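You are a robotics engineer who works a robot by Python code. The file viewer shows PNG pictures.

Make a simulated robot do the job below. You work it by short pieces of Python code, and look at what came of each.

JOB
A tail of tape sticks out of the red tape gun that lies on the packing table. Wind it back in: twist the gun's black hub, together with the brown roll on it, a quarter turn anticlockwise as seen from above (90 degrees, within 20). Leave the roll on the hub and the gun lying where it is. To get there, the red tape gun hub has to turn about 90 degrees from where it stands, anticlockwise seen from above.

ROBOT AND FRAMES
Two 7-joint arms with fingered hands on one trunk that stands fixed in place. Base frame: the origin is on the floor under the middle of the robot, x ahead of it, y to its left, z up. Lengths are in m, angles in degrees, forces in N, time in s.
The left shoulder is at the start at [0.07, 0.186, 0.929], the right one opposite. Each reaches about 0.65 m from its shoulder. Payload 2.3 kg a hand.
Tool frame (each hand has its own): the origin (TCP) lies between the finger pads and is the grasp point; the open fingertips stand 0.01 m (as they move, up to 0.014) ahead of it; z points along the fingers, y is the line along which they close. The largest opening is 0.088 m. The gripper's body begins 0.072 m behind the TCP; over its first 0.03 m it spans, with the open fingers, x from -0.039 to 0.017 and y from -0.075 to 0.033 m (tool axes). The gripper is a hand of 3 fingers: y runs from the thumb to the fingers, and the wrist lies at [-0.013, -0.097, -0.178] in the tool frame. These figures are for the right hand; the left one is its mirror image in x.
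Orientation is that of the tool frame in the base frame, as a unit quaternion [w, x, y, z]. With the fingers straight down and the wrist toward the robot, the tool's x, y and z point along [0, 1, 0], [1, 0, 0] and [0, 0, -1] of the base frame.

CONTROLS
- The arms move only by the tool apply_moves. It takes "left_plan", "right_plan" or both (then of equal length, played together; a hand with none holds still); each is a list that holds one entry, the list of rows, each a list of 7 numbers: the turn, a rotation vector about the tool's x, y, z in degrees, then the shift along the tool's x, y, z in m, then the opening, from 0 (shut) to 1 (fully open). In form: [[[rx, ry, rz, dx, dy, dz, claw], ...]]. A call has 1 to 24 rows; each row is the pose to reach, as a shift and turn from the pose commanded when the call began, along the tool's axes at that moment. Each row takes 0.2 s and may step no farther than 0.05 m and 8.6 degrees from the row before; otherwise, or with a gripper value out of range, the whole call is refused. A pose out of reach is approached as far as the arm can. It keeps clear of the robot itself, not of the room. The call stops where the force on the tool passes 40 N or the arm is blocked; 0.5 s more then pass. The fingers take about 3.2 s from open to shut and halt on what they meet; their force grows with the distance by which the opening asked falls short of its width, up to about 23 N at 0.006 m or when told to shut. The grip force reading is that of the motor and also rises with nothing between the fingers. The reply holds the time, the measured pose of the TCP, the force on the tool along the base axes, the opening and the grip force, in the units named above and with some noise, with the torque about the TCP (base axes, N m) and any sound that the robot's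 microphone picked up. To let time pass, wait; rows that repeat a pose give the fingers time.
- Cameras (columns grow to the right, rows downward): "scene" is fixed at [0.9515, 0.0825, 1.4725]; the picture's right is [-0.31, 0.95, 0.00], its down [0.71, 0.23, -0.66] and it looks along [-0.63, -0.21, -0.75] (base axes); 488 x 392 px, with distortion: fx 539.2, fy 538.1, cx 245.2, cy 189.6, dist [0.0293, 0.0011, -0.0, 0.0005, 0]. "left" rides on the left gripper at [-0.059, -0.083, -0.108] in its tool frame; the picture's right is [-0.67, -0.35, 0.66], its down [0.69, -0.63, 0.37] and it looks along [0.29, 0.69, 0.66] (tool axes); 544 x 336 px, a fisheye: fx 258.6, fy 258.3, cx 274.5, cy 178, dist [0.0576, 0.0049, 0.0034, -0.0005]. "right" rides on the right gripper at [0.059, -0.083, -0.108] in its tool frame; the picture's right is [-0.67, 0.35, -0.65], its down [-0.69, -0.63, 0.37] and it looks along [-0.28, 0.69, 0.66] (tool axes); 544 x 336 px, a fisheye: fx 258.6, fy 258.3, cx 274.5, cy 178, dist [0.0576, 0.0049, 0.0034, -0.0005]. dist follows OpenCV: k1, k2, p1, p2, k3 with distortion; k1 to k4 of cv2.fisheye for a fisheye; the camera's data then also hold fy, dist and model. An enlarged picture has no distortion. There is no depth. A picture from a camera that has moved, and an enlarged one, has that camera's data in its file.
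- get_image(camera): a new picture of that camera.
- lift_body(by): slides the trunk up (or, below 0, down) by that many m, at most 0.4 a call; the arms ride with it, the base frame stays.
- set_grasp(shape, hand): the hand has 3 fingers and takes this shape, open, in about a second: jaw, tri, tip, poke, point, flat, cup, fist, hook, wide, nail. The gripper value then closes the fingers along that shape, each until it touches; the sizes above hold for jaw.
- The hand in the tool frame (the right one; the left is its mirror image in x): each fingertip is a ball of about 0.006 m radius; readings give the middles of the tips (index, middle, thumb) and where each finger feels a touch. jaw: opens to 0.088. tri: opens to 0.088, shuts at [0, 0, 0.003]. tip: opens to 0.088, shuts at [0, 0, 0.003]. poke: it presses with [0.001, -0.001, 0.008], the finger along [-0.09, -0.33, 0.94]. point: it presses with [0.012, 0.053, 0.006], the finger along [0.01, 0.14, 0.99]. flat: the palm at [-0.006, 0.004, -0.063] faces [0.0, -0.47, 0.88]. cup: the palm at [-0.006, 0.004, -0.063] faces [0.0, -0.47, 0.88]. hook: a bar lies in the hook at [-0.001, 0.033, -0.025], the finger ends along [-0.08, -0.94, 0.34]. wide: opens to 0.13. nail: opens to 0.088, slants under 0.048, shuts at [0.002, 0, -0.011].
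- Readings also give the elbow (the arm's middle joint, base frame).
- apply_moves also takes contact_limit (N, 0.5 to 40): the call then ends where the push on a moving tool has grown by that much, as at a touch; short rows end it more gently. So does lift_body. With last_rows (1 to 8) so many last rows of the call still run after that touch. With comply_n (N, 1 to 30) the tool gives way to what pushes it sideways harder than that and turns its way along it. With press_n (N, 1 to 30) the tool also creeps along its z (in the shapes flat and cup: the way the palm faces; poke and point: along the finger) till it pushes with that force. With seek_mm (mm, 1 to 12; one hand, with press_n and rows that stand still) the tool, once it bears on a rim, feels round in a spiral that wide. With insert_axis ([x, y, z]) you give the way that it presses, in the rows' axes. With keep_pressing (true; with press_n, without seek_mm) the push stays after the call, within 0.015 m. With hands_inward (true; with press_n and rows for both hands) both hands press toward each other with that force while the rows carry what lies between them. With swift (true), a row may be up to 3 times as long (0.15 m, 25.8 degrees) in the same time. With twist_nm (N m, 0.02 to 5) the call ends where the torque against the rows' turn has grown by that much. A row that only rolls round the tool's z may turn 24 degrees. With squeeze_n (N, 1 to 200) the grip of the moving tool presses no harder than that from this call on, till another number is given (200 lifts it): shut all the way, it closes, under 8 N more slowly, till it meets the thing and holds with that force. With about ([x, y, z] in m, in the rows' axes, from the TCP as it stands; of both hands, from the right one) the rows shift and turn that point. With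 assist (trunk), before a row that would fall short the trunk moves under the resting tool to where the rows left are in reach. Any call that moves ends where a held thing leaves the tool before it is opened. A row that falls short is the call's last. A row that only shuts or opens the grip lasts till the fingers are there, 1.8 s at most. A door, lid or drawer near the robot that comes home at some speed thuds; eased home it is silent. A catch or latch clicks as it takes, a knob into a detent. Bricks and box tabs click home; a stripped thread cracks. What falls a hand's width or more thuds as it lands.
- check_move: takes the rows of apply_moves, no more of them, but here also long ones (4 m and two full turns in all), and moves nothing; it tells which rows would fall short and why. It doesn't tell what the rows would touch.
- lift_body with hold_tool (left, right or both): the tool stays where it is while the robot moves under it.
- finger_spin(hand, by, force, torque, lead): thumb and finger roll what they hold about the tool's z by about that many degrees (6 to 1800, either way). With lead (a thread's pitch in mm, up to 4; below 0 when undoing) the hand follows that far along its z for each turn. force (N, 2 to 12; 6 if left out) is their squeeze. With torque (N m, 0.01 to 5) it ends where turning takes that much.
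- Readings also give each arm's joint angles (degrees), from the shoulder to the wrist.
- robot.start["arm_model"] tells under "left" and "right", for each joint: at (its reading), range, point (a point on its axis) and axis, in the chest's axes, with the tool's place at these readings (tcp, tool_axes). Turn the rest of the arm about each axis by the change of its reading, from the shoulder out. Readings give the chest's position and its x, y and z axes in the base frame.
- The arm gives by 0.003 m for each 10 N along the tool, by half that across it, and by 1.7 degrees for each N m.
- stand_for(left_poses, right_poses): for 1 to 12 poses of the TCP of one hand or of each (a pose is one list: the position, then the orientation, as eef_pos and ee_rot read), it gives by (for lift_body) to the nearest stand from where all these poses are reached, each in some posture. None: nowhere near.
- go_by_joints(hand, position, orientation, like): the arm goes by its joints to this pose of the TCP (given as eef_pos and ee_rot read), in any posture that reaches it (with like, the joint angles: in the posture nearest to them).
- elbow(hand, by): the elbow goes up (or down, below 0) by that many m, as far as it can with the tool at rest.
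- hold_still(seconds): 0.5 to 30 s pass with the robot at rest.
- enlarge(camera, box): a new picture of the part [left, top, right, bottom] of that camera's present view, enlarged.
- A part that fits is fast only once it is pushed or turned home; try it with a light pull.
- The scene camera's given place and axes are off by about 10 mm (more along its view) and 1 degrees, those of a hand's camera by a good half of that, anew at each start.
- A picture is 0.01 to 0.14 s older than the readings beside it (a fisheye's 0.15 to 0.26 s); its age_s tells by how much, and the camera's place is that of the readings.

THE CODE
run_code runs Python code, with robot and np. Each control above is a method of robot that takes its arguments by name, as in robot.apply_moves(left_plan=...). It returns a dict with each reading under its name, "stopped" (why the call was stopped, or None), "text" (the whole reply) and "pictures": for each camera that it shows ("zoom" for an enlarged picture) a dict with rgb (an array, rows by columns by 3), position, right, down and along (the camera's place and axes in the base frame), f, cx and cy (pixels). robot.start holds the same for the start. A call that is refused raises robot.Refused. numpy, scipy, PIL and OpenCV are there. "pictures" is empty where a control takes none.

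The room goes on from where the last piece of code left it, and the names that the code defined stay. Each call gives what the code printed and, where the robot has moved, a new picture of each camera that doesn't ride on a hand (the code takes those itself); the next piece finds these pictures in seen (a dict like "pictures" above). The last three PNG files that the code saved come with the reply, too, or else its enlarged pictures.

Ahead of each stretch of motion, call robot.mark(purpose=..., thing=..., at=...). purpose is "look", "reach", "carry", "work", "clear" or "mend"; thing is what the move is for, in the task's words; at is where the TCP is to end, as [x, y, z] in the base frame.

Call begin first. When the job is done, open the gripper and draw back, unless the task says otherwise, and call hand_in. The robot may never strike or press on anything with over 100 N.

Request:
begin()

```text
The code runs in /workdir/runs/start0.
t: 0.0
left_eef_pos: [0.4268, 0.1605, 1.0925]
left_ee_rot: [-0.001, 0.707, 0.707, -0.001]
left_wrist_force: [-0.2, 0.2, -0.3]
left_ft_torque: [-0.02, 0.01, 0.02]
left_grip_width: 0.088
left_finger_force: 0.0
left_shape: jaw
left_fingertips: [[-0.0047, 0.0488, 0.0024], [0.0083, 0.0499, 0.003], [-0.0003, -0.0499, 0.001]]
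left_joint angles: [151.5, 16.8, 66.2, 42.3, 117.4, 96.8, -157.8]
left_elbow: [0.187, 0.2328, 1.1254]
right_eef_pos: [0.4291, -0.1708, 1.0929]
right_ee_rot: [-0.002, 0.706, 0.708, -0.001]
right_wrist_force: [-0.3, 0.2, -0.3]
right_ft_torque: [0.04, 0.01, -0.03]
right_grip_width: 0.0876
right_finger_force: 0.0
right_shape: jaw
right_fingertips: [[0.0043, 0.0484, 0.0016], [-0.0086, 0.05, 0.0035], [0.0004, -0.0499, 0.0009]]
right_joint angles: [150.9, 17.5, 66.1, 40.5, 116.8, 97.1, -160.1]
right_elbow: [0.1872, -0.2315, 1.1226]
trunk travel left (down, up): [-0.487, 0.353]
chest position: [0.0038, 0.0, 0.9286]
chest axes: [[1.0, 0.0, -0.0044], [0.0, 1.0, 0.0001], [0.0044, -0.0001, 1.0]]
at 0 s; pictures: scene
```

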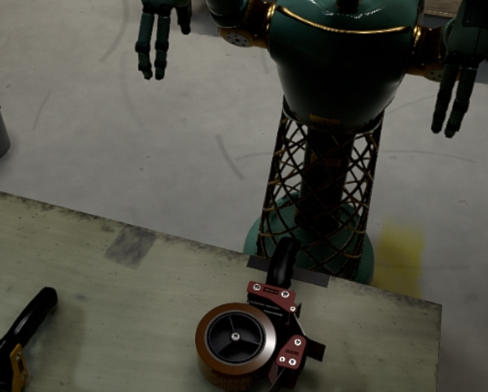

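```python
from PIL import Image
import json
print({k:v for k,v in robot.start.items() if k not in('pictures','text')})
def save(p,name,scale=1,gam=1.0):
    a=np.asarray(p['rgb']).astype(float)/255
    im=Image.fromarray((255*a**gam).astype(np.uint8))
    if scale!=1: im=im.resize((int(im.width*scale),int(im.height*scale)),Image.LANCZOS)
    im.save(name)
def meta(p): return {k:v for k,v in p.items() if k!='rgb'}
z=robot.enlarge(camera='scene',box=[175,225,345,392])
Z0=z['pictures']['zoom'];print(meta(Z0),Z0['rgb'].shape)
save(Z0,'z.png',2,0.6)
L0=robot.get_image(camera='left')['pictures']['left'];R0=robot.get_image(camera='right')['pictures']['right']
save(L0,'l.png',2,0.7);save(R0,'r.png',2,0.7)
print(meta(L0),meta(R0))
```

```text
{'stopped': None, 't': 0.0, 'left_eef_pos': [0.4268, 0.1605, 1.0925], 'left_ee_rot': [-0.001, 0.707, 0.707, -0.001], 'left_wrist_force': [-0.2, 0.2, -0.3], 'left_ft_torque': [-0.02, 0.01, 0.02], 'left_grip_width': 0.088, 'left_finger_force': 0.0, 'left_shape': 'jaw', 'left_fingertips': [[-0.0047, 0.0488, 0.0024], [0.0083, 0.0499, 0.003], [-0.0003, -0.0499, 0.001]], 'left_joint angles': [151.5, 16.8, 66.2, 42.3, 117.4, 96.8, -157.8], 'left_elbow': [0.187, 0.2328, 1.1254], 'right_eef_pos': [0.4291, -0.1708, 1.0929], 'right_ee_rot': [-0.002, 0.706, 0.708, -0.001], 'right_wrist_force': [-0.3, 0.2, -0.3], 'right_ft_torque': [0.04, 0.01, -0.03], 'right_grip_width': 0.0876, 'right_finger_force': 0.0, 'right_shape': 'jaw', 'right_fingertips': [[0.0043, 0.0484, 0.0016], [-0.0086, 0.05, 0.0035], [0.0004, -0.0499, 0.0009]], 'right_joint angles': [150.9, 17.5, 66.1, 40.5, 116.8, 97.1, -160.1], 'right_elbow': [0.1872, -0.2315, 1.1226], 'trunk travel left (down, up)': [-0.487, 0.353], 'chest position': [0.0038, 0.0, 0.9286], 'chest axes': [[1.0, 0.0, -0.0044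], [0.0, 1.0, 0.0001], [0.0044, -0.0001, 1.0]], 'arm_model': {'left': {'at': [151.51, 16.82, 66.23, 42.29, 117.36, 96.78, -157.78], 'range': [[-66.0, 170.0], [-23.0, 147.0], [-147.0, 147.0], [2.0, 144.0], [-164.0, 164.0], [-115.0, 115.0], [-172.0, 172.0]], 'point': [[0.0659, 0.1323, 0.0], [0.0659, 0.186, 0.0], [0.097, 0.2059, 0.0579], [0.1806, 0.2321, 0.1939], [0.2239, 0.2261, 0.2504], [0.3184, 0.1722, 0.3441], [0.3519, 0.1722, 0.3004]], 'axis': [[0.0, -1.0, 0.0001], [-0.881, 0.0, 0.4731], [-0.4529, -0.2894, -0.8433], [0.7511, 0.3858, -0.5357], [-0.6582, 0.3753, -0.6526], [0.3002, 0.9258, 0.2297], [-0.6079, 0.0001, 0.794]], 'slides': [False, False, False, False, False, False, False], 'tcp': [0.4167, 0.1595, 0.167], 'tool_axes': [[-0.0001, 1.0, -0.0002], [1.0, 0.0001, 0.0076], [0.0076, -0.0002, -1.0]]}, 'right': {'at': [150.88, 17.47, 66.14, 40.5, 116.82, 97.07, -160.07], 'range': [[-66.0, 170.0], [-23.0, 147.0], [-147.0, 147.0], [2.0, 144.0], [-164.0, 164.0], [-115.0, 115.0], [-172.0, 172.0]], 'point': [[0.0659, -0.1321, 0.0], [0.0659, -0.1858, 0.0], [0.0975, -0.2064, 0.0574], [0.1825, -0.2344, 0.1922], [0.2259, -0.2313, 0.2488], [0.3216, -0.1827, 0.3442], [0.355, -0.1827, 0.3005]], 'axis': [[0.0, -1.0, 0.0001], [0.8757, -0.0001, -0.4828], [0.4605, -0.3001, 0.8354], [-0.7423, 0.386, 0.5478], [0.6663, 0.3383, 0.6645], [-0.2714, 0.9401, -0.2065], [0.6072, 0.0008, -0.7946]], 'slides': [False, False, False, False, False, False, False], 'tcp': [0.4196, -0.1699, 0.1671], 'tool_axes': [[-0.0006, 1.0, 0.0005], [1.0, 0.0006, 0.0067], [0.0067, 0.0005, -1.0]]}}}
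{'position': array([0.9515, 0.0825, 1.4725]), 'right': array([-0.3113,  0.9503,  0.    ]), 'down': array([ 0.7105,  0.2327, -0.6641]), 'along': array([-0.6311, -0.2067, -0.7477]), 'f': 1268.7, 'cx': 209.2, 'cy': -83.6, 'age_s': 0.026} (392, 488, 3)
{'position': array([0.3434, 0.1009, 1.2022]), 'right': array([-0.3493, -0.6701, -0.6549]), 'down': array([-0.6303,  0.6852, -0.365 ]), 'along': array([ 0.6933,  0.2853, -0.6617]), 'f': 258.6, 'cx': 274.5, 'cy': 178.0, 'fy': 258.3, 'dist': array([ 0.0576,  0.0049,  0.0034, -0.0005]), 'model': 'fisheye', 'age_s': 0.215} {'position': array([ 0.3468, -0.111 ,  1.201 ]), 'right': array([ 0.3514, -0.6712,  0.6527]), 'down': array([-0.6294, -0.6855, -0.366 ]), 'along': array([ 0.693 , -0.2823, -0.6633]), 'f': 258.6, 'cx': 274.5, 'cy': 178.0, 'fy': 258.3, 'dist': array([ 0.0576,  0.0049,  0.0034, -0.0005]), 'model': 'fisheye', 'age_s': 0.209}
at 0 s; pictures: z.png, l.png, r.png
```

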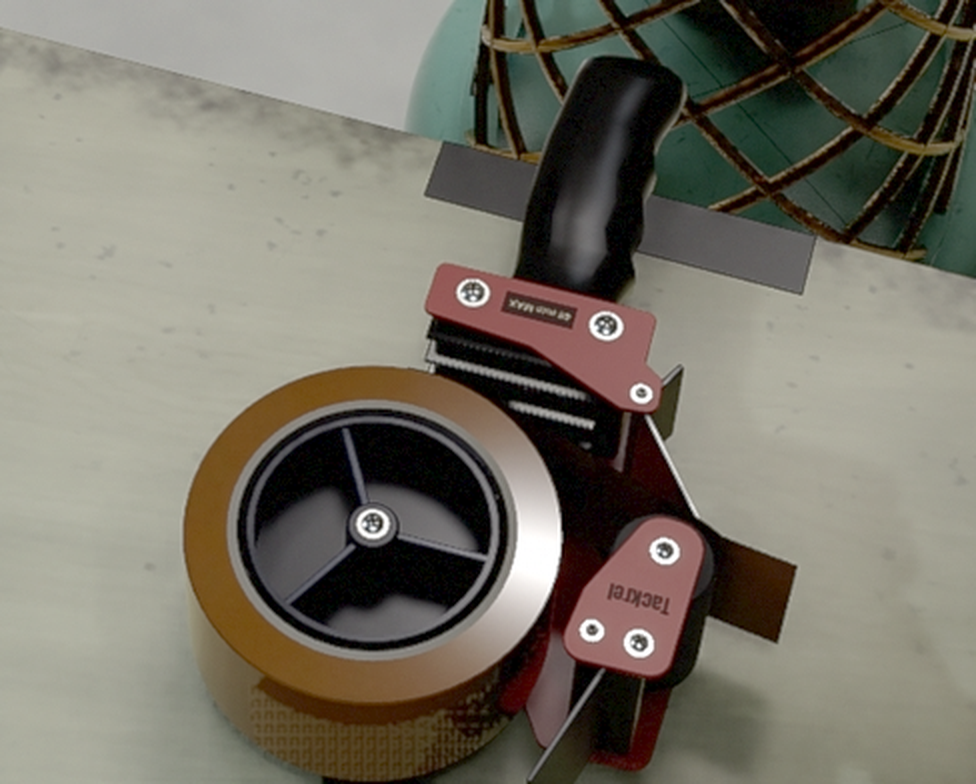

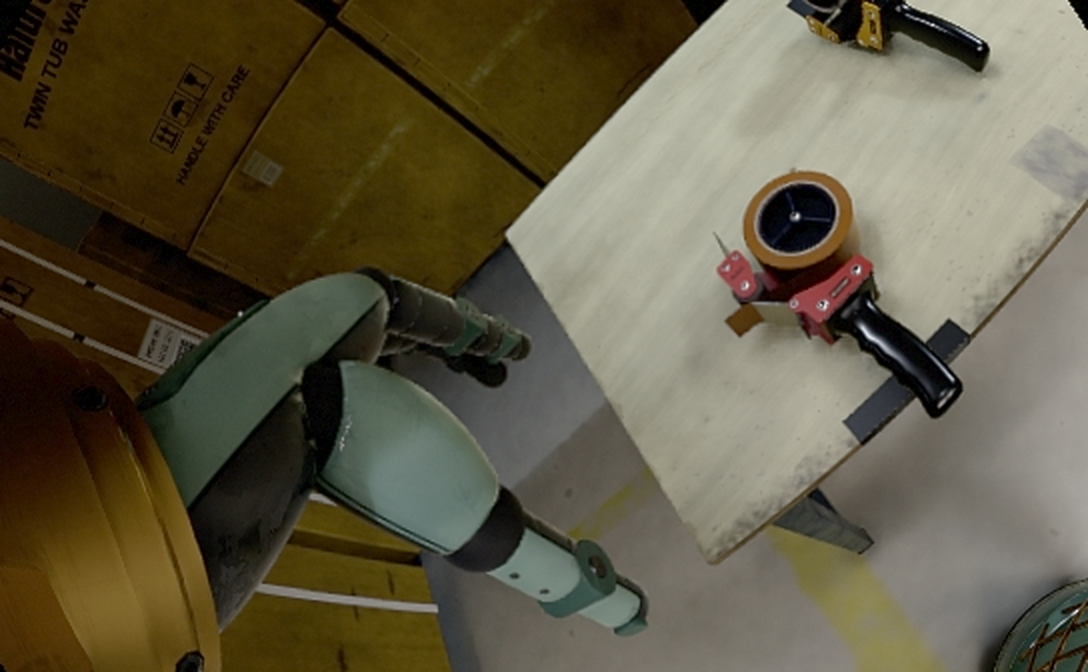

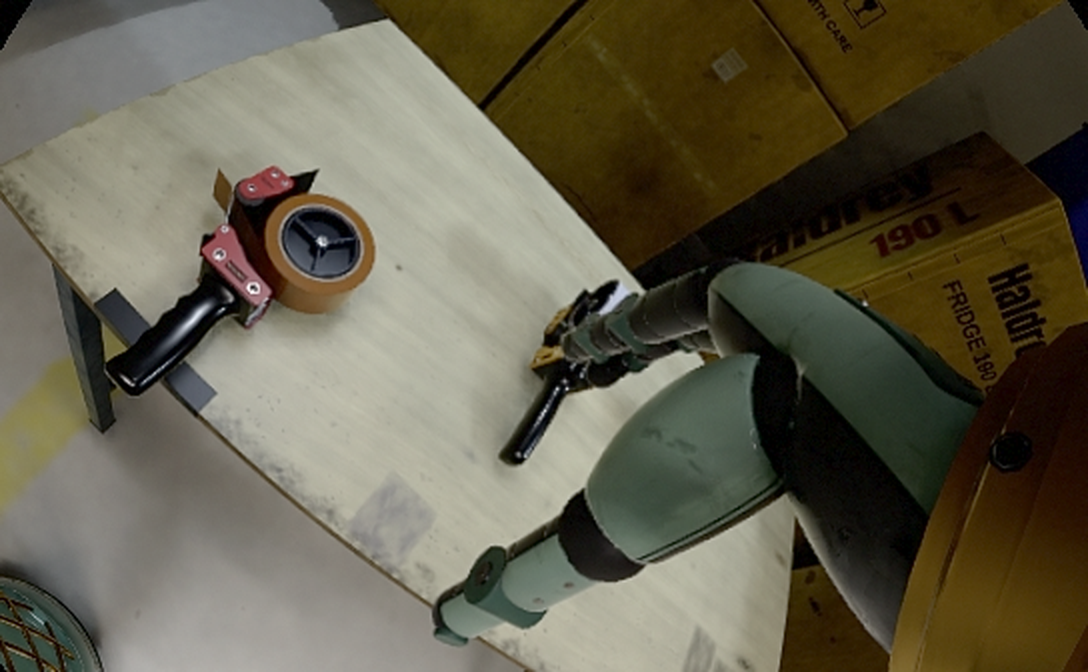

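```python
ZL=robot.enlarge(camera='left',box=[345,70,495,220])['pictures']['zoom']
ZR=robot.enlarge(camera='right',box=[45,65,205,210])['pictures']['zoom']
print(meta(ZL),ZL['rgb'].shape,meta(ZR),ZR['rgb'].shape)
save(ZL,'l.png',2.5,0.7);save(ZR,'r.png',2.5,0.7)
```

```text
{'position': array([0.3434, 0.1009, 1.2022]), 'right': array([-0.3493, -0.6701, -0.6549]), 'down': array([-0.6303,  0.6852, -0.365 ]), 'along': array([ 0.6933,  0.2853, -0.6617]), 'f': 633.5, 'cx': -177.2, 'cy': 383.3, 'age_s': 0.215} (544, 544, 3) {'position': array([ 0.3468, -0.111 ,  1.201 ]), 'right': array([ 0.3514, -0.6712,  0.6527]), 'down': array([-0.6294, -0.6855, -0.366 ]), 'along': array([ 0.693 , -0.2823, -0.6633]), 'f': 576.2, 'cx': 702.6, 'cy': 399.1, 'age_s': 0.209} (544, 544, 3)
at 0 s; pictures: l.png, r.png
```

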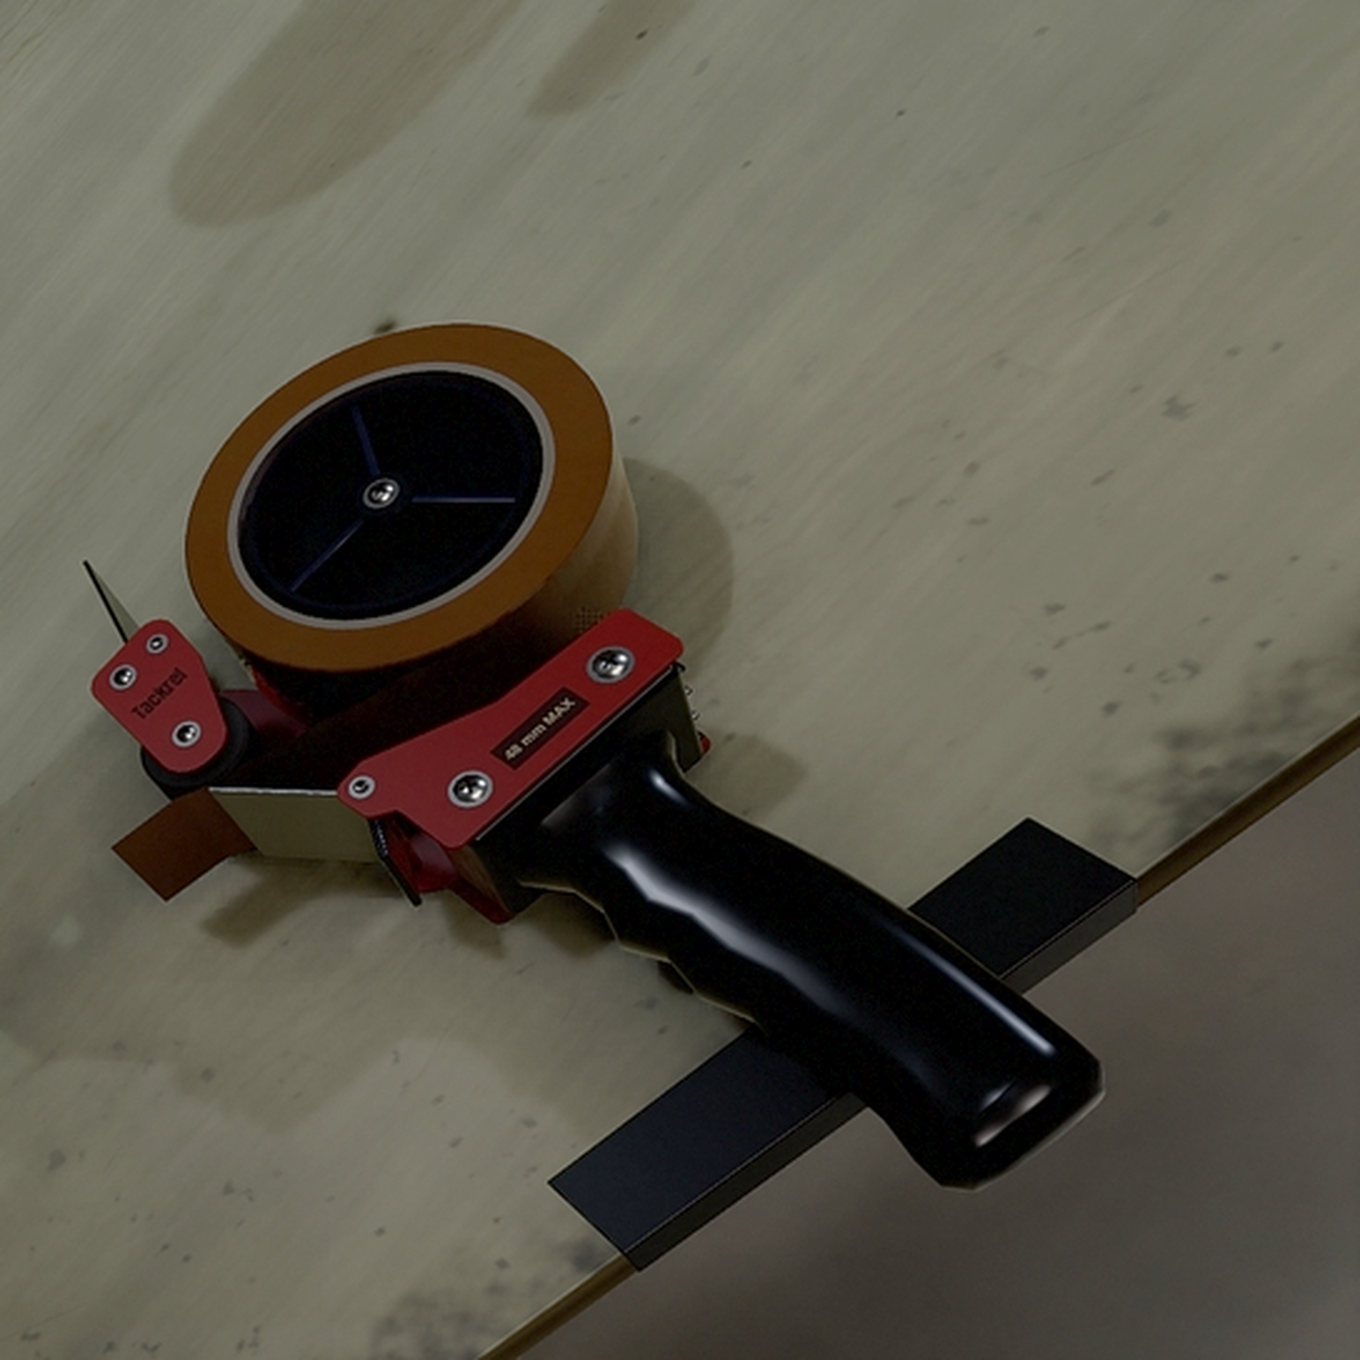

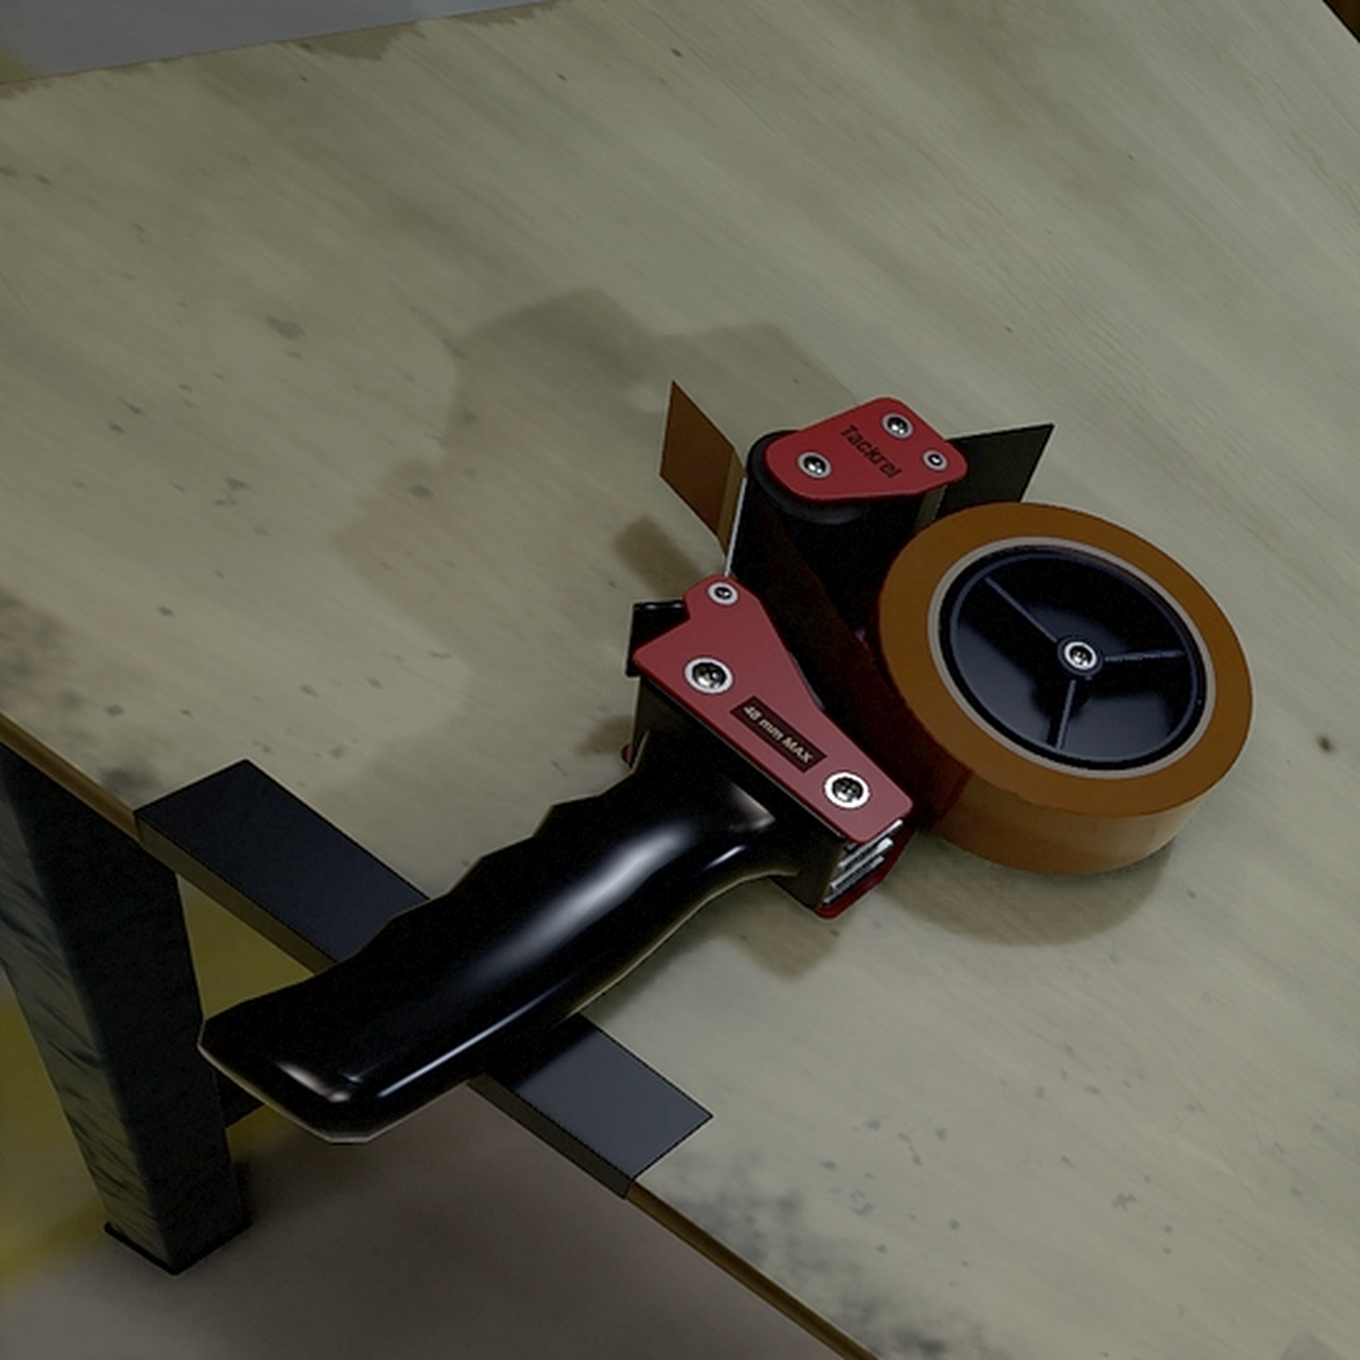

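```python
from scipy.spatial.transform import Rotation as Rot
from scipy.optimize import least_squares
def ray(p,uv,s=1):
    u=(uv[0]+.5)/s-.5;v=(uv[1]+.5)/s-.5
    d=p['along']+p['right']*(u-p['cx'])/p['f']+p['down']*(v-p['cy'])/p['f']
    return np.array(p['position']),d/np.linalg.norm(d)
def tri(rs):
    A=sum(np.eye(3)-np.outer(d,d) for o,d in rs);b=sum((np.eye(3)-np.outer(d,d))@o for o,d in rs)
    x=np.linalg.solve(A,b)
    return x,[round(1000*np.linalg.norm(np.cross(x-o,d)),1) for o,d in rs]
pts={'hub':((372,523),(381,493),(1079,655)),
's1':((473,292),(610,664),(846,790)),
's2':((605,325),(470,789),(709,675)),
's3':((641,393),(361,787),(723,594)),
's4':((664,550),(185,734),(814,464)),
's5':((638,643),(122,677),(898,425)),
's6':((591,630),(156,643),(935,460)),
'spA':((346,429),(514,500),(1061,748)),
'spB':((486,559),(293,588),(986,578)),
'spC':((288,602),(356,407),(1184,654)),
't1':((425,195),(1029,818),(712,1116)),
't2':((803,293),(549,1183),(246,759)),
't3':((816,238),(625,1253),(136,809)),
't4':((443,142),(1138,881),(634,1180)),
'tail':((796,566),(112,848),(674,381)),
'tailb':((778,641),(166,901),(661,473)),
}
P={}
for k,(a,b,c) in pts.items():
    rs=[ray(Z0,a,2),ray(ZL,b,2.5),ray(ZR,c,2.5)]
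    x,e=tri(rs);x2,e2=tri(rs[1:]);P[k]=x
    print(k,x.round(4),e,x2.round(4),e2)
# bundle adjust
cams=[Z0,ZL,ZR];sc=[2,2.5,2.5]
def adj(p,q):
    R=Rot.from_rotvec(q[3:]).as_matrix()
    return dict(p,position=np.array(p['position'])+q[:3],right=R@p['right'],down=R@p['down'],along=R@p['along'])
def proj(p,x,s=1):
    d=np.asarray(x)-p['position'];z=d@p['along']
    return (np.stack([p['cx']+p['f']*(d@p['right'])/z,p['cy']+p['f']*(d@p['down'])/z],-1)+.5)*s-.5
keys=list(pts)
def res(v):
    r=[]
    X=v[18:].reshape(-1,3)
    for i in range(3):
        q=v[6*i:6*i+6];c=adj(cams[i],q)
        r+=list((proj(c,X,sc[i])-np.array([pts[k][i] for k in keys])).ravel()/1.5)
        w=1 if i==0 else .55
        r+=list(q[:3]/(.006*w))+list(q[3:]/(np.radians(.6)*w))
    zs=[X[keys.index(k),2] for k in('t1','t2','t3','t4')]
    r+=list((np.array(zs)-np.mean(zs))/.0005)
    return np.array(r)
s=least_squares(res,np.r_[np.zeros(18),np.concatenate([P[k] for k in keys])],x_scale=.01)
print(s.cost,s.x[:18].reshape(3,6).round(4))
PA=dict(zip(keys,s.x[18:].reshape(-1,3)))
for k in keys:print(k,PA[k].round(4))
CA=[adj(cams[i],s.x[6*i:6*i+6]) for i in range(3)];Q0=s.x[:18].reshape(3,6)
```

```text
hub [ 0.6461 -0.0235  0.8125] [np.float64(8.4), np.float64(9.1), np.float64(1.2)] [ 0.6607 -0.0199  0.7934] [np.float64(1.0), np.float64(1.0)]
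s1 [ 0.5637 -0.0185  0.8085] [np.float64(9.4), np.float64(9.2), np.float64(1.3)] [ 0.5735 -0.014   0.7907] [np.float64(1.2), np.float64(1.2)]
s2 [0.5624 0.0227 0.8095] [np.float64(9.7), np.float64(9.8), np.float64(0.9)] [0.5729 0.0292 0.7904] [np.float64(1.0), np.float64(1.0)]
s3 [0.5818 0.0383 0.8112] [np.float64(9.2), np.float64(9.8), np.float64(1.1)] [0.594  0.0454 0.7911] [np.float64(1.1), np.float64(1.1)]
s4 [0.6291 0.0567 0.8154] [np.float64(8.7), np.float64(9.8), np.float64(1.4)] [0.6447 0.0646 0.7942] [np.float64(1.0), np.float64(1.0)]
s5 [0.6582 0.0563 0.8172] [np.float64(8.2), np.float64(9.7), np.float64(1.7)] [0.6759 0.064  0.7957] [np.float64(0.8), np.float64(0.8)]
s6 [0.6587 0.0432 0.817 ] [np.float64(8.2), np.float64(9.6), np.float64(1.7)] [0.676  0.0502 0.7959] [np.float64(1.0), np.float64(1.0)]
spA [ 0.619  -0.0407  0.8078] [np.float64(8.7), np.float64(9.5), np.float64(1.0)] [ 0.6336 -0.0379  0.7866] [np.float64(0.3), np.float64(0.3)]
spB [0.6449 0.0093 0.8102] [np.float64(8.0), np.float64(8.6), np.float64(1.0)] [0.6585 0.0142 0.7922] [np.float64(0.8), np.float64(0.8)]
spC [ 0.6755 -0.0396  0.8118] [np.float64(7.0), np.float64(8.8), np.float64(2.1)] [ 0.6937 -0.0378  0.7902] [np.float64(0.7), np.float64(0.7)]
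t1 [ 0.4979 -0.0544  0.7489] [np.float64(10.1), np.float64(9.2), np.float64(1.6)] [ 0.5041 -0.0509  0.7302] [np.float64(1.2), np.float64(1.2)]
t2 [0.4967 0.0756 0.7534] [np.float64(10.3), np.float64(10.5), np.float64(0.7)] [0.5047 0.0853 0.7299] [np.float64(0.8), np.float64(0.8)]
t3 [0.4738 0.0756 0.7527] [np.float64(10.7), np.float64(10.3), np.float64(0.8)] [0.4799 0.0852 0.7312] [np.float64(0.7), np.float64(0.7)]
t4 [ 0.4743 -0.0549  0.7473] [np.float64(10.6), np.float64(9.2), np.float64(1.8)] [ 0.4793 -0.0511  0.7294] [np.float64(1.0), np.float64(1.0)]
tail [0.6201 0.0923 0.8117] [np.float64(8.6), np.float64(9.9), np.float64(1.5)] [0.6358 0.1022 0.7896] [np.float64(0.7), np.float64(0.7)]
tailb [0.6229 0.0923 0.769 ] [np.float64(8.5), np.float64(10.0), np.float64(1.7)] [0.6394 0.1023 0.7437] [np.float64(0.6), np.float64(0.6)]
21.121329412220543 [[ 0.0023  0.0046  0.0011  0.0011  0.0041 -0.0208]
 [-0.0017 -0.0039 -0.0002 -0.0042 -0.0006 -0.0029]
 [ 0.001   0.0025 -0.0001  0.0043  0.0006  0.0058]]
hub [ 0.6422 -0.0196  0.8167]
s1 [ 0.5604 -0.0141  0.8132]
s2 [0.5597 0.0268 0.813 ]
s3 [0.5793 0.0422 0.8142]
s4 [0.6268 0.0602 0.8176]
s5 [0.6559 0.0596 0.8194]
s6 [0.6561 0.0466 0.8195]
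spA [ 0.615  -0.0364  0.8125]
spB [0.6416 0.0129 0.8136]
spC [ 0.6711 -0.0357  0.8161]
t1 [ 0.4949 -0.049   0.7557]
t2 [0.4951 0.0799 0.7556]
t3 [0.4721 0.0801 0.7554]
t4 [ 0.4714 -0.0493  0.7552]
tail [0.6185 0.0959 0.8131]
tailb [0.6213 0.0959 0.7706]
at 0 s; pictures: none, as the robot has not moved
```

```python
ZFr=robot.enlarge(camera='scene',box=[115,5,215,85])['pictures']['zoom']
ZFl=robot.enlarge(camera='scene',box=[388,65,488,145])['pictures']['zoom']
ZH=robot.enlarge(camera='scene',box=[185,295,295,383])['pictures']['zoom']
save(ZFr,'a.png',2,0.55);save(ZFl,'b.png',2,0.55);save(ZH,'c.png',2.5,0.5)
```

```text
at 0 s; pictures: a.png, b.png, c.png
```

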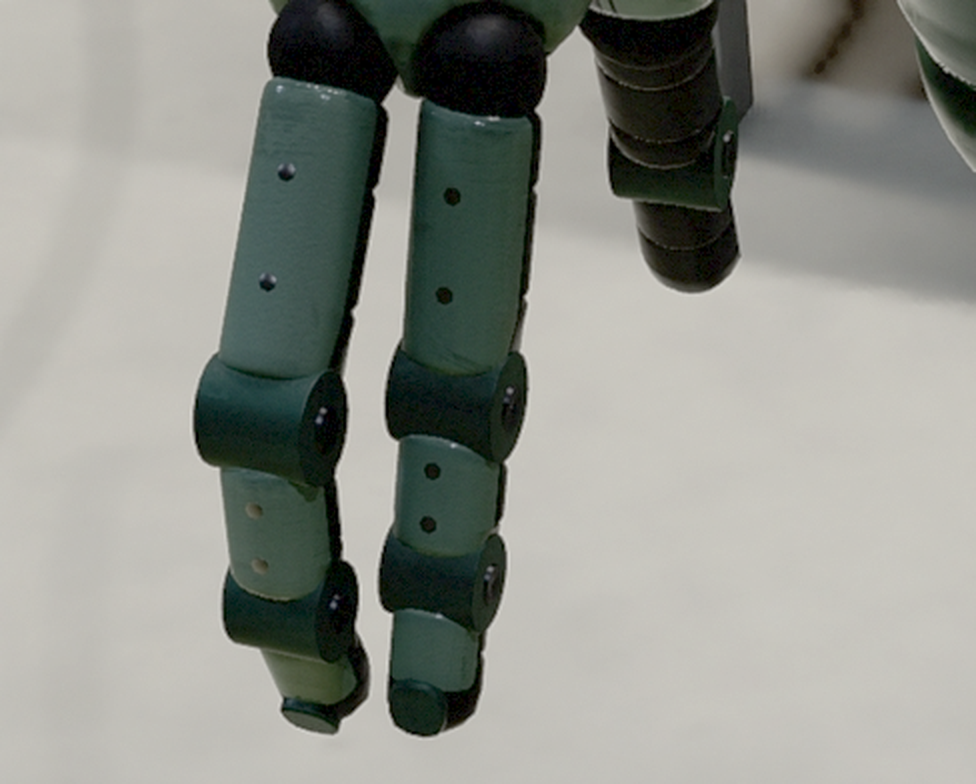

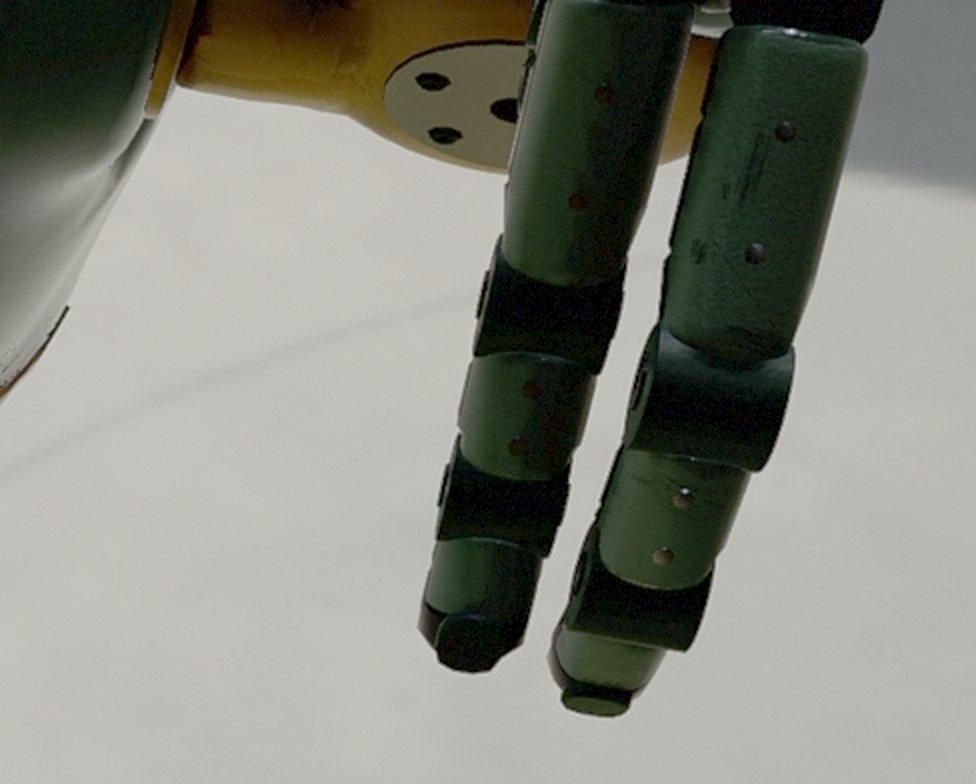

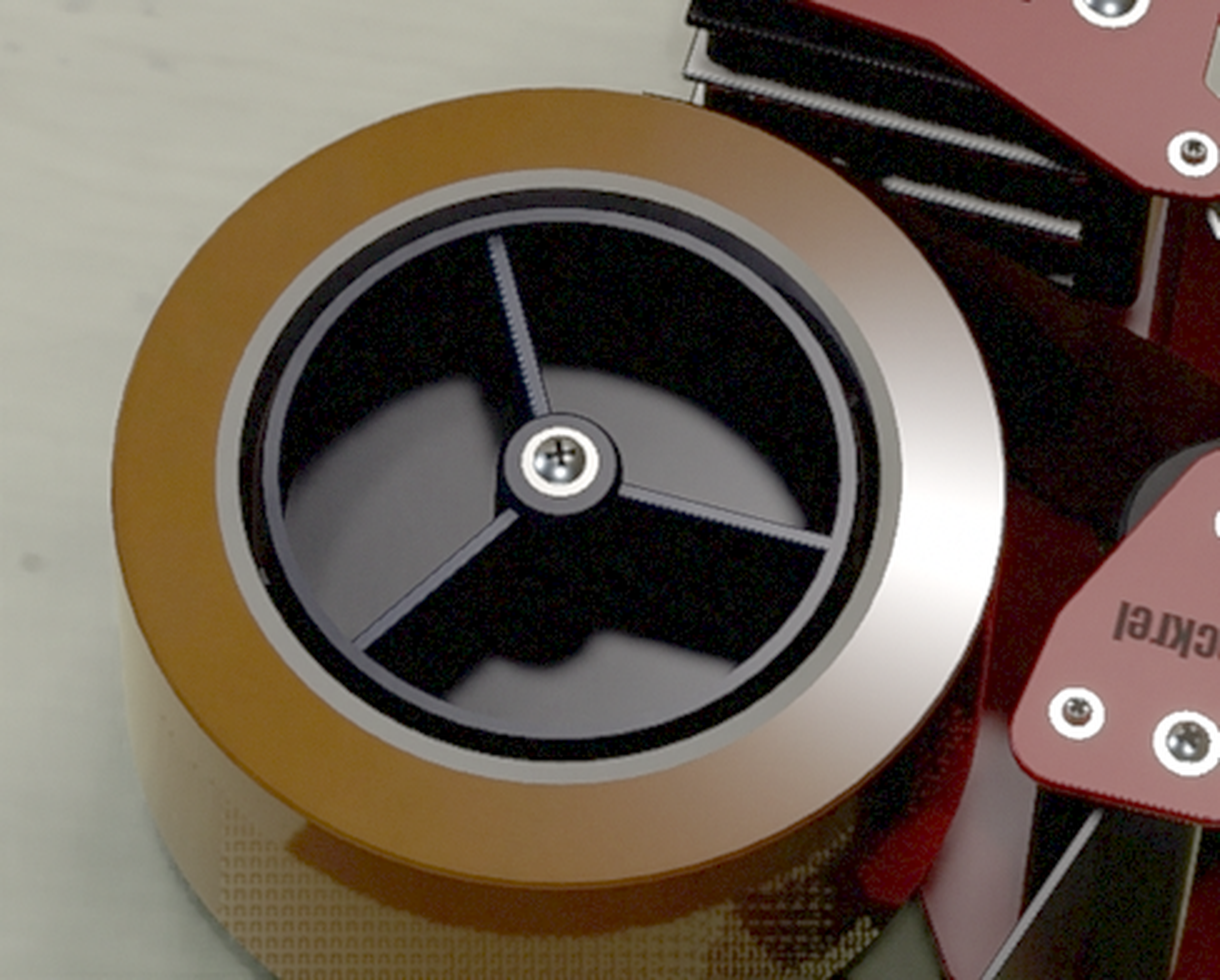

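```python
import cv2
def qR(q): return Rot.from_quat([q[1],q[2],q[3],q[0]])
def Rq(R):
    q=R.as_quat();return [float(q[3]),float(q[0]),float(q[1]),float(q[2])]
def tips(r,h): return np.array(r[h+'_eef_pos'])+qR(r[h+'_ee_rot']).apply(r[h+'_fingertips'])
S=robot.start
TR=tips(S,'right');TL=tips(S,'left')
oR=np.array([(436,688),(322,675),(690,244)]);oL=np.array([(472,615),(603,652)])
print(proj(ZFr,TR,2),proj(ZFl,TL,2));print(proj(adj(ZFr,Q0[0]),TR,2),proj(adj(ZFl,Q0[0]),TL,2))
def res2(v):
    r=list(res(v))
    r+=list((proj(adj(ZFr,v[:6]),TR,2)-oR).ravel()/8)
    r+=list((proj(adj(ZFl,v[:6]),TL[:2],2)-oL).ravel()/8)
    return np.array(r)
s2=least_squares(res2,s.x,x_scale=.01)
print(s2.cost,s2.x[:18].reshape(3,6).round(4),res2(s2.x)[-10:].round(1))
PA=dict(zip(keys,s2.x[18:].reshape(-1,3)));Q0=s2.x[:18].reshape(3,6)
for k in keys:print(k,PA[k].round(4))
cov=np.linalg.inv(s2.jac.T@s2.jac);print('sd hub',np.sqrt(np.diag(cov))[18:21])
def onz(p,uv,s,z):
    o,d=ray(p,uv,s);return o+d*(z-o[2])/d[2]
c=adj(ZH,Q0[0]);zz=PA['hub'][2]-.001
for n,a,b in[('roll',(112,487),(1005,487)),('core',(240,475),(880,475)),('hub in',(279,472),(841,472)),('boss',(500,464),(621,464))]:
    print(n,np.linalg.norm(onz(c,a,2.5,zz)-onz(c,b,2.5,zz)))
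```

```text
[[533.26367694 631.73501489]
 [431.49646611 632.72235754]
 [800.06261293 195.41646011]] [[624.74148289 599.06543602]
 [746.76952802 634.96313032]
 [724.97578873  70.65289386]]
[[407.37001396 649.71958872]
 [305.82192931 651.8242475 ]
 [670.23001145 213.60575767]] [[477.55045703 580.29181159]
 [597.75060913 614.21324695]
 [572.3074579   58.43599764]]
25.40293714746103 [[ 0.0032  0.0035  0.0059  0.002   0.0047 -0.019 ]
 [-0.003  -0.0047  0.0029 -0.0055 -0.0008 -0.002 ]
 [ 0.      0.0007  0.0032  0.0042  0.0006  0.0068]] [-1.1 -1.1  0.6  0.8 -0.2 -0.   1.   0.  -0.5 -0.4]
hub [ 0.6418 -0.0209  0.8191]
s1 [ 0.5597 -0.0154  0.8158]
s2 [0.5589 0.0255 0.8156]
s3 [0.5786 0.0409 0.8167]
s4 [0.6262 0.0591 0.8201]
s5 [0.6554 0.0585 0.8219]
s6 [0.6556 0.0455 0.822 ]
spA [ 0.6145 -0.0378  0.815 ]
spB [0.6411 0.0117 0.8161]
spC [ 0.6708 -0.0371  0.8184]
t1 [ 0.4941 -0.0505  0.7583]
t2 [0.4941 0.0787 0.7582]
t3 [0.4711 0.0788 0.758 ]
t4 [ 0.4706 -0.0508  0.7578]
tail [0.6178 0.0948 0.8156]
tailb [0.6206 0.0948 0.773 ]
sd hub [0.00173033 0.00097175 0.00297293]
roll 0.10590582903152905
core 0.07601056839211819
hub in 0.06677081327183516
boss 0.01438974755580409
at 0 s; pictures: none, as the robot has not moved
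```

```python
C=np.array([0.642,-0.021,0.8165])
Rd=Rot.from_matrix(np.array([[0,1,0],[1,0,0],[0,0,-1]]).T)
def ori(psi,th): return Rot.from_euler('z',psi,degrees=True)*Rot.from_euler('y',-th,degrees=True)*Rd
for k in('spA','spB','spC'):
    d=PA[k]-C;print(k,np.degrees(np.arctan2(d[1],d[0])))
def arc(a,r,z): return np.array([C[0]+r*np.cos(np.radians(a)),C[1]+r*np.sin(np.radians(a)),z])
for th in(20,25,30,35,40,45):
    R=ori(11,th)
    ps=[list(map(float,arc(a,.023,.808)))+Rq(R) for a in(165,195,240,285)]
    w=[np.linalg.norm(np.array(p[:3])+R.apply([-.013,-.097,-.178])-[.07,-.186,.929]).round(3) for p in ps]
    print(th,w,robot.stand_for(right_poses=ps)['text'])
```

```text
spA -148.54736401752808
spB 91.6311247815478
spC -29.151869220487644
20 [np.float64(0.423), np.float64(0.42), np.float64(0.427), np.float64(0.443)] by: None
25 [np.float64(0.412), np.float64(0.409), np.float64(0.415), np.float64(0.432)] by: None
30 [np.float64(0.403), np.float64(0.399), np.float64(0.406), np.float64(0.422)] by: None
35 [np.float64(0.395), np.float64(0.392), np.float64(0.398), np.float64(0.415)] by: 0.0
40 [np.float64(0.39), np.float64(0.386), np.float64(0.393), np.float64(0.409)] by: 0.0
45 [np.float64(0.386), np.float64(0.383), np.float64(0.389), np.float64(0.406)] by: -0.1
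at 0 s; pictures: scene
```

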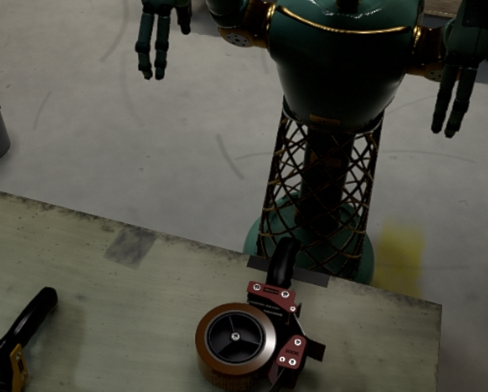

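```python
from scipy.spatial.transform import Slerp
cur={'right':(np.array(S['right_eef_pos']),qR(S['right_ee_rot'])),'left':(np.array(S['left_eef_pos']),qR(S['left_ee_rot']))}
def rows(h,poses,claw):
    p0,R0_=cur[h];out=[]
    for i,(p,R) in enumerate(poses):
        c=claw[i] if hasattr(claw,'__len__') else claw
        out.append([float(x) for x in list((R0_.inv()*R).as_rotvec(degrees=True))+list(R0_.inv().apply(np.array(p)-p0))+[c]])
    return [out]
for th in(20,24,27,30,35):
    R=ori(11,th)
    ps=[(arc(165,.021,.87),R)]+[(arc(a,.022,.808),R) for a in(165,195,240,265,287)]
    print(th,robot.check_move(right_plan=rows('right',ps,1))['text'])
```

```text
20 every row is in reach
right fingertips at the last pose, as now bent (base frame): [[0.693, -0.028, 0.823], [0.697, -0.042, 0.823], [0.602, -0.051, 0.79]]
24 every row is in reach
right fingertips at the last pose, as now bent (base frame): [[0.692, -0.029, 0.827], [0.696, -0.042, 0.826], [0.604, -0.051, 0.787]]
27 every row is in reach
right fingertips at the last pose, as now bent (base frame): [[0.691, -0.029, 0.829], [0.695, -0.042, 0.829], [0.605, -0.05, 0.785]]
30 every row is in reach
right fingertips at the last pose, as now bent (base frame): [[0.69, -0.029, 0.831], [0.694, -0.042, 0.831], [0.606, -0.05, 0.782]]
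35 every row is in reach
right fingertips at the last pose, as now bent (base frame): [[0.688, -0.029, 0.835], [0.692, -0.043, 0.835], [0.609, -0.05, 0.779]]
at 0 s; pictures: scene
```

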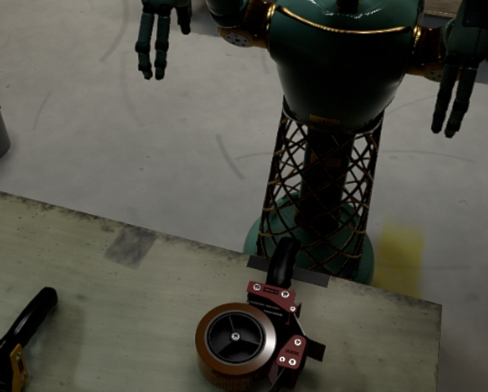

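```python
robot.mark(purpose='reach',thing='red tape gun hub',at=[0.622,-0.015,0.86])
r=robot.set_grasp(shape='poke',hand='right');print(r['text'])
a=robot.enlarge(camera='scene',box=[115,0,225,88])['pictures']['zoom'];save(a,'a.png',2,.55)
b=robot.get_image(camera='right')['pictures']['right'];save(b,'b.png',2,.6)
c=robot.get_image(camera='left')['pictures']['left'];save(c,'c.png',2,.6)
ZF2=a
```

```text
t: 1.6
left_eef_pos: [0.4269, 0.1603, 1.0926]
left_ee_rot: [-0.001, 0.707, 0.707, -0.001]
left_wrist_force: [-0.2, 0.8, 0.1]
left_ft_torque: [0.01, -0.02, 0.02]
left_grip_width: 0.088
left_finger_force: 0.1
left_shape: jaw
left_fingertips: [[-0.0047, 0.0488, 0.0024], [0.0083, 0.0499, 0.003], [-0.0003, -0.0499, 0.001]]
left_joint angles: [151.4, 16.6, 66.2, 41.9, 117.4, 96.9, -157.9]
left_elbow: [0.1857, 0.2312, 1.1237]
right_eef_pos: [0.4293, -0.1711, 1.093]
right_ee_rot: [-0.002, 0.706, 0.708, -0.002]
right_wrist_force: [-0.8, 0.9, 0.5]
right_ft_torque: [0.02, 0.01, 0.04]
right_grip_width: 0.0
right_finger_force: 0.0
right_shape: poke
right_fingertips: [[0.0025, 0.0037, 0.0039], [-0.008, -0.0026, -0.0358], [0.0106, 0.0002, -0.031]]
right_joint angles: [150.8, 17.4, 66.1, 40.2, 116.8, 97.2, -160.3]
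right_elbow: [0.1891, -0.2327, 1.1205]
trunk travel left (down, up): [-0.487, 0.353]
chest position: [0.0037, 0.0, 0.9286]
chest axes: [[1.0, 0.0, -0.0044], [0.0, 1.0, 0.0001], [0.0044, -0.0001, 1.0]]
at 2 s; pictures: scene, a.png, b.png, c.png
```

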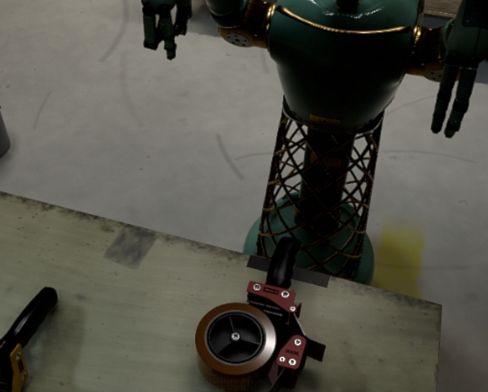

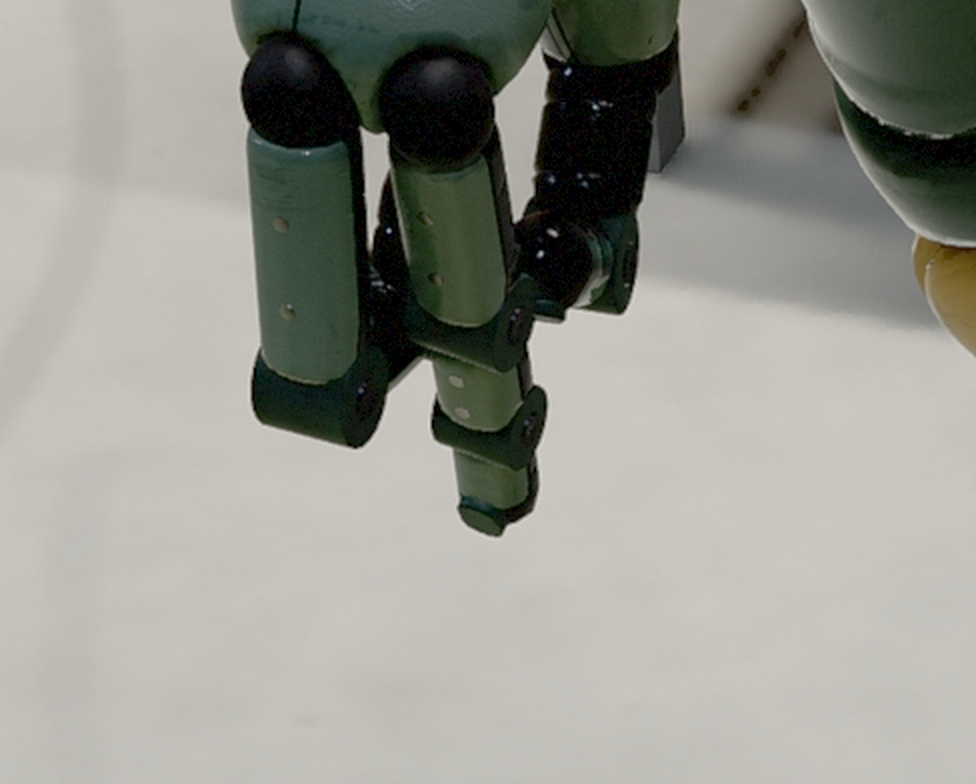

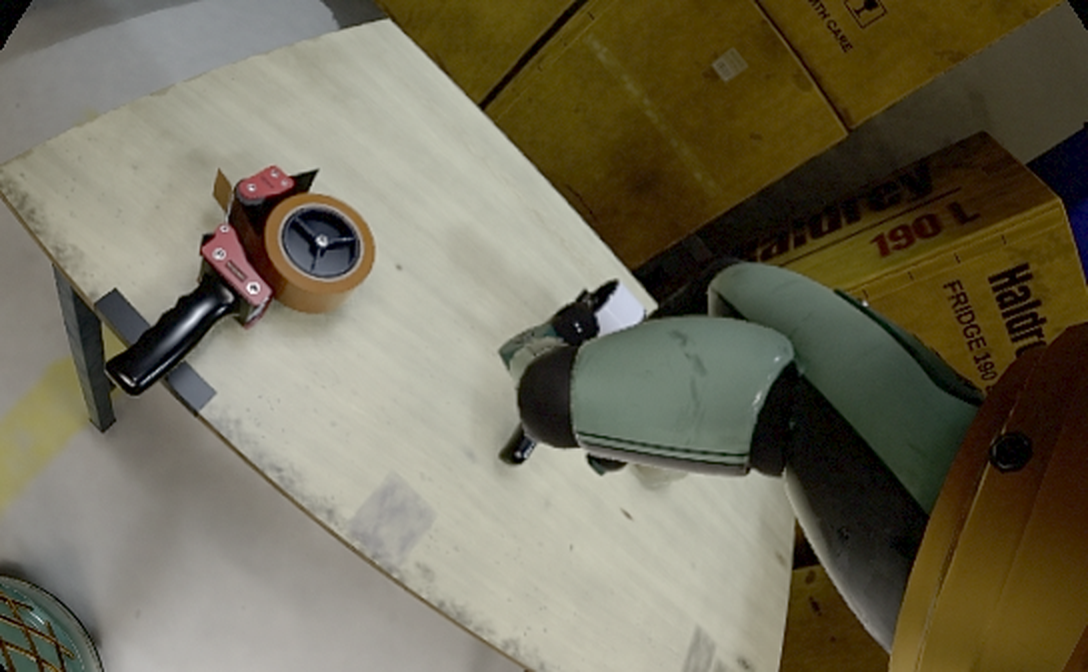

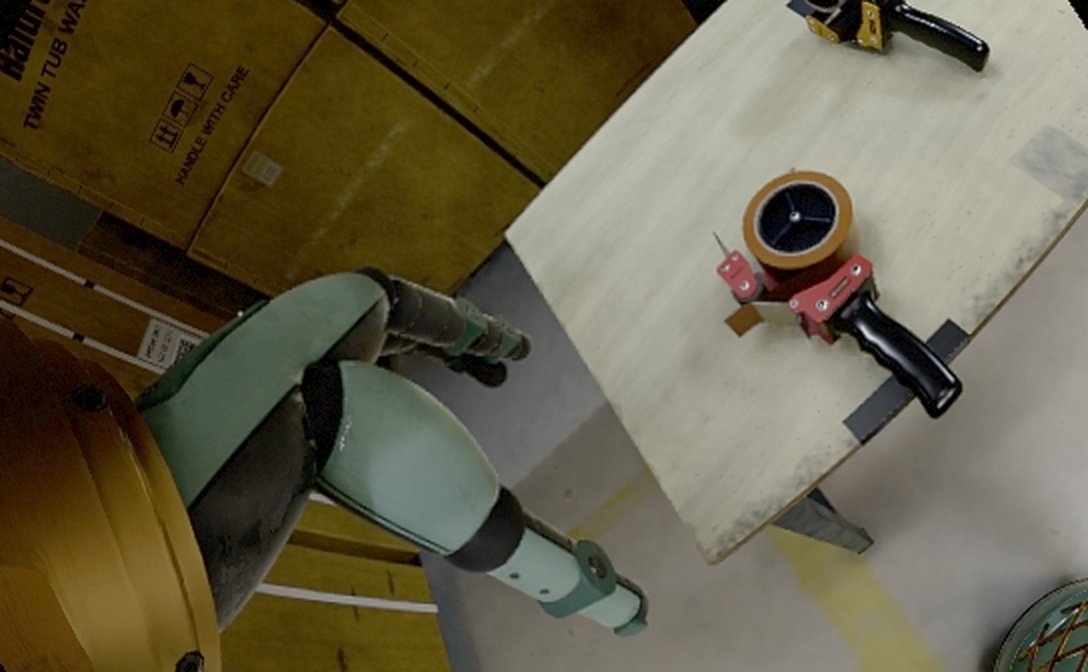

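```python
TIP=np.array([0.0025,0.0037,0.0039])
RW=ori(11,25)
def tcp(ball,R=None): return np.array(ball)-(R if R is not None else RW).apply(TIP)
def go(h,poses,claw=1,**kw):
    r=robot.apply_moves(**{h+'_plan':rows(h,poses,claw)},**kw)
    if r['stopped']: cur[h]=(np.array(r[h+'_eef_pos']),qR(r[h+'_ee_rot']))
    else: cur[h]=(np.array(poses[-1][0]),poses[-1][1])
    print('\n'.join(l for l in r['text'].split('\n') if not l.startswith('left' if h=='right' else 'right')))
    print('stopped',r['stopped'],'aim',np.round(poses[-1][0],4),'ball',tips(r,h)[0].round(4))
    return r
cur['right']=(np.array(r['right_eef_pos']),qR(r['right_ee_rot']))
p0,Rs=cur['right'];p3=tcp(arc(165,.0205,.848))
p1=p0+np.array([.08,.06,-.04]);p2=p3+np.array([-.03,-.02,.09])
sl=Slerp([0,1],Rot.concatenate([Rs,RW]));N=16;ps=[]
for i in range(1,N+1):
    u=i/N;t=u*u*(3-2*u)
    ps.append(((1-t)**3*p0+3*t*(1-t)**2*p1+3*t*t*(1-t)*p2+t**3*p3,sl(min(1,t*1.2))))
ck=robot.check_move(right_plan=rows('right',ps,1))['text'];print(ck)
if ck.startswith('every row'):
    robot.mark(purpose='reach',thing='red tape gun hub',at=[float(x) for x in p3])
    r1=go('right',ps)
    Z1=robot.enlarge(camera='scene',box=[175,255,345,392])['pictures']['zoom'];save(Z1,'a.png',2.5,.55)
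    ZL1=robot.enlarge(camera='left',box=[355,70,455,170])['pictures']['zoom'];save(ZL1,'b.png',2.5,.6)
    R1=robot.get_image(camera='right')['pictures']['right'];save(R1,'c.png',2.5,.6)
```

```text
every row is in reach
right fingertips at the last pose, as now bent (base frame): [[0.622, -0.015, 0.849], [0.601, -0.03, 0.882], [0.603, -0.011, 0.879]]
t: 5.8
right_eef_pos: [0.6187, -0.0173, 0.8508]
right_ee_rot: [0.14, 0.621, 0.752, 0.17]
right_wrist_force: [0.4, 0.3, -0.7]
right_ft_torque: [-0.03, 0.0, -0.03]
right_grip_width: 0.0
right_finger_force: 0.0
right_shape: poke
right_fingertips: [[0.0023, 0.0014, 0.0031], [-0.0081, -0.0037, -0.04], [0.0052, -0.003, -0.034]]
right_joint angles: [115.3, 3.5, 49.2, 58.9, 71.9, 29.0, -107.9]
right_elbow: [0.2837, -0.1828, 1.0127]
right joints allow a turn about the tool's z of: [40.0, -10.0]
trunk travel left (down, up): [-0.487, 0.353]
chest position: [0.0051, 0.0008, 0.9286]
chest axes: [[1.0, 0.0, -0.0055], [0.0, 1.0, -0.0008], [0.0055, 0.0008, 1.0]]
stopped None aim [ 0.6178 -0.0191  0.85  ] ball [ 0.6208 -0.0145  0.8486]
at 6 s; pictures: scene, a.png, b.png, c.png
```

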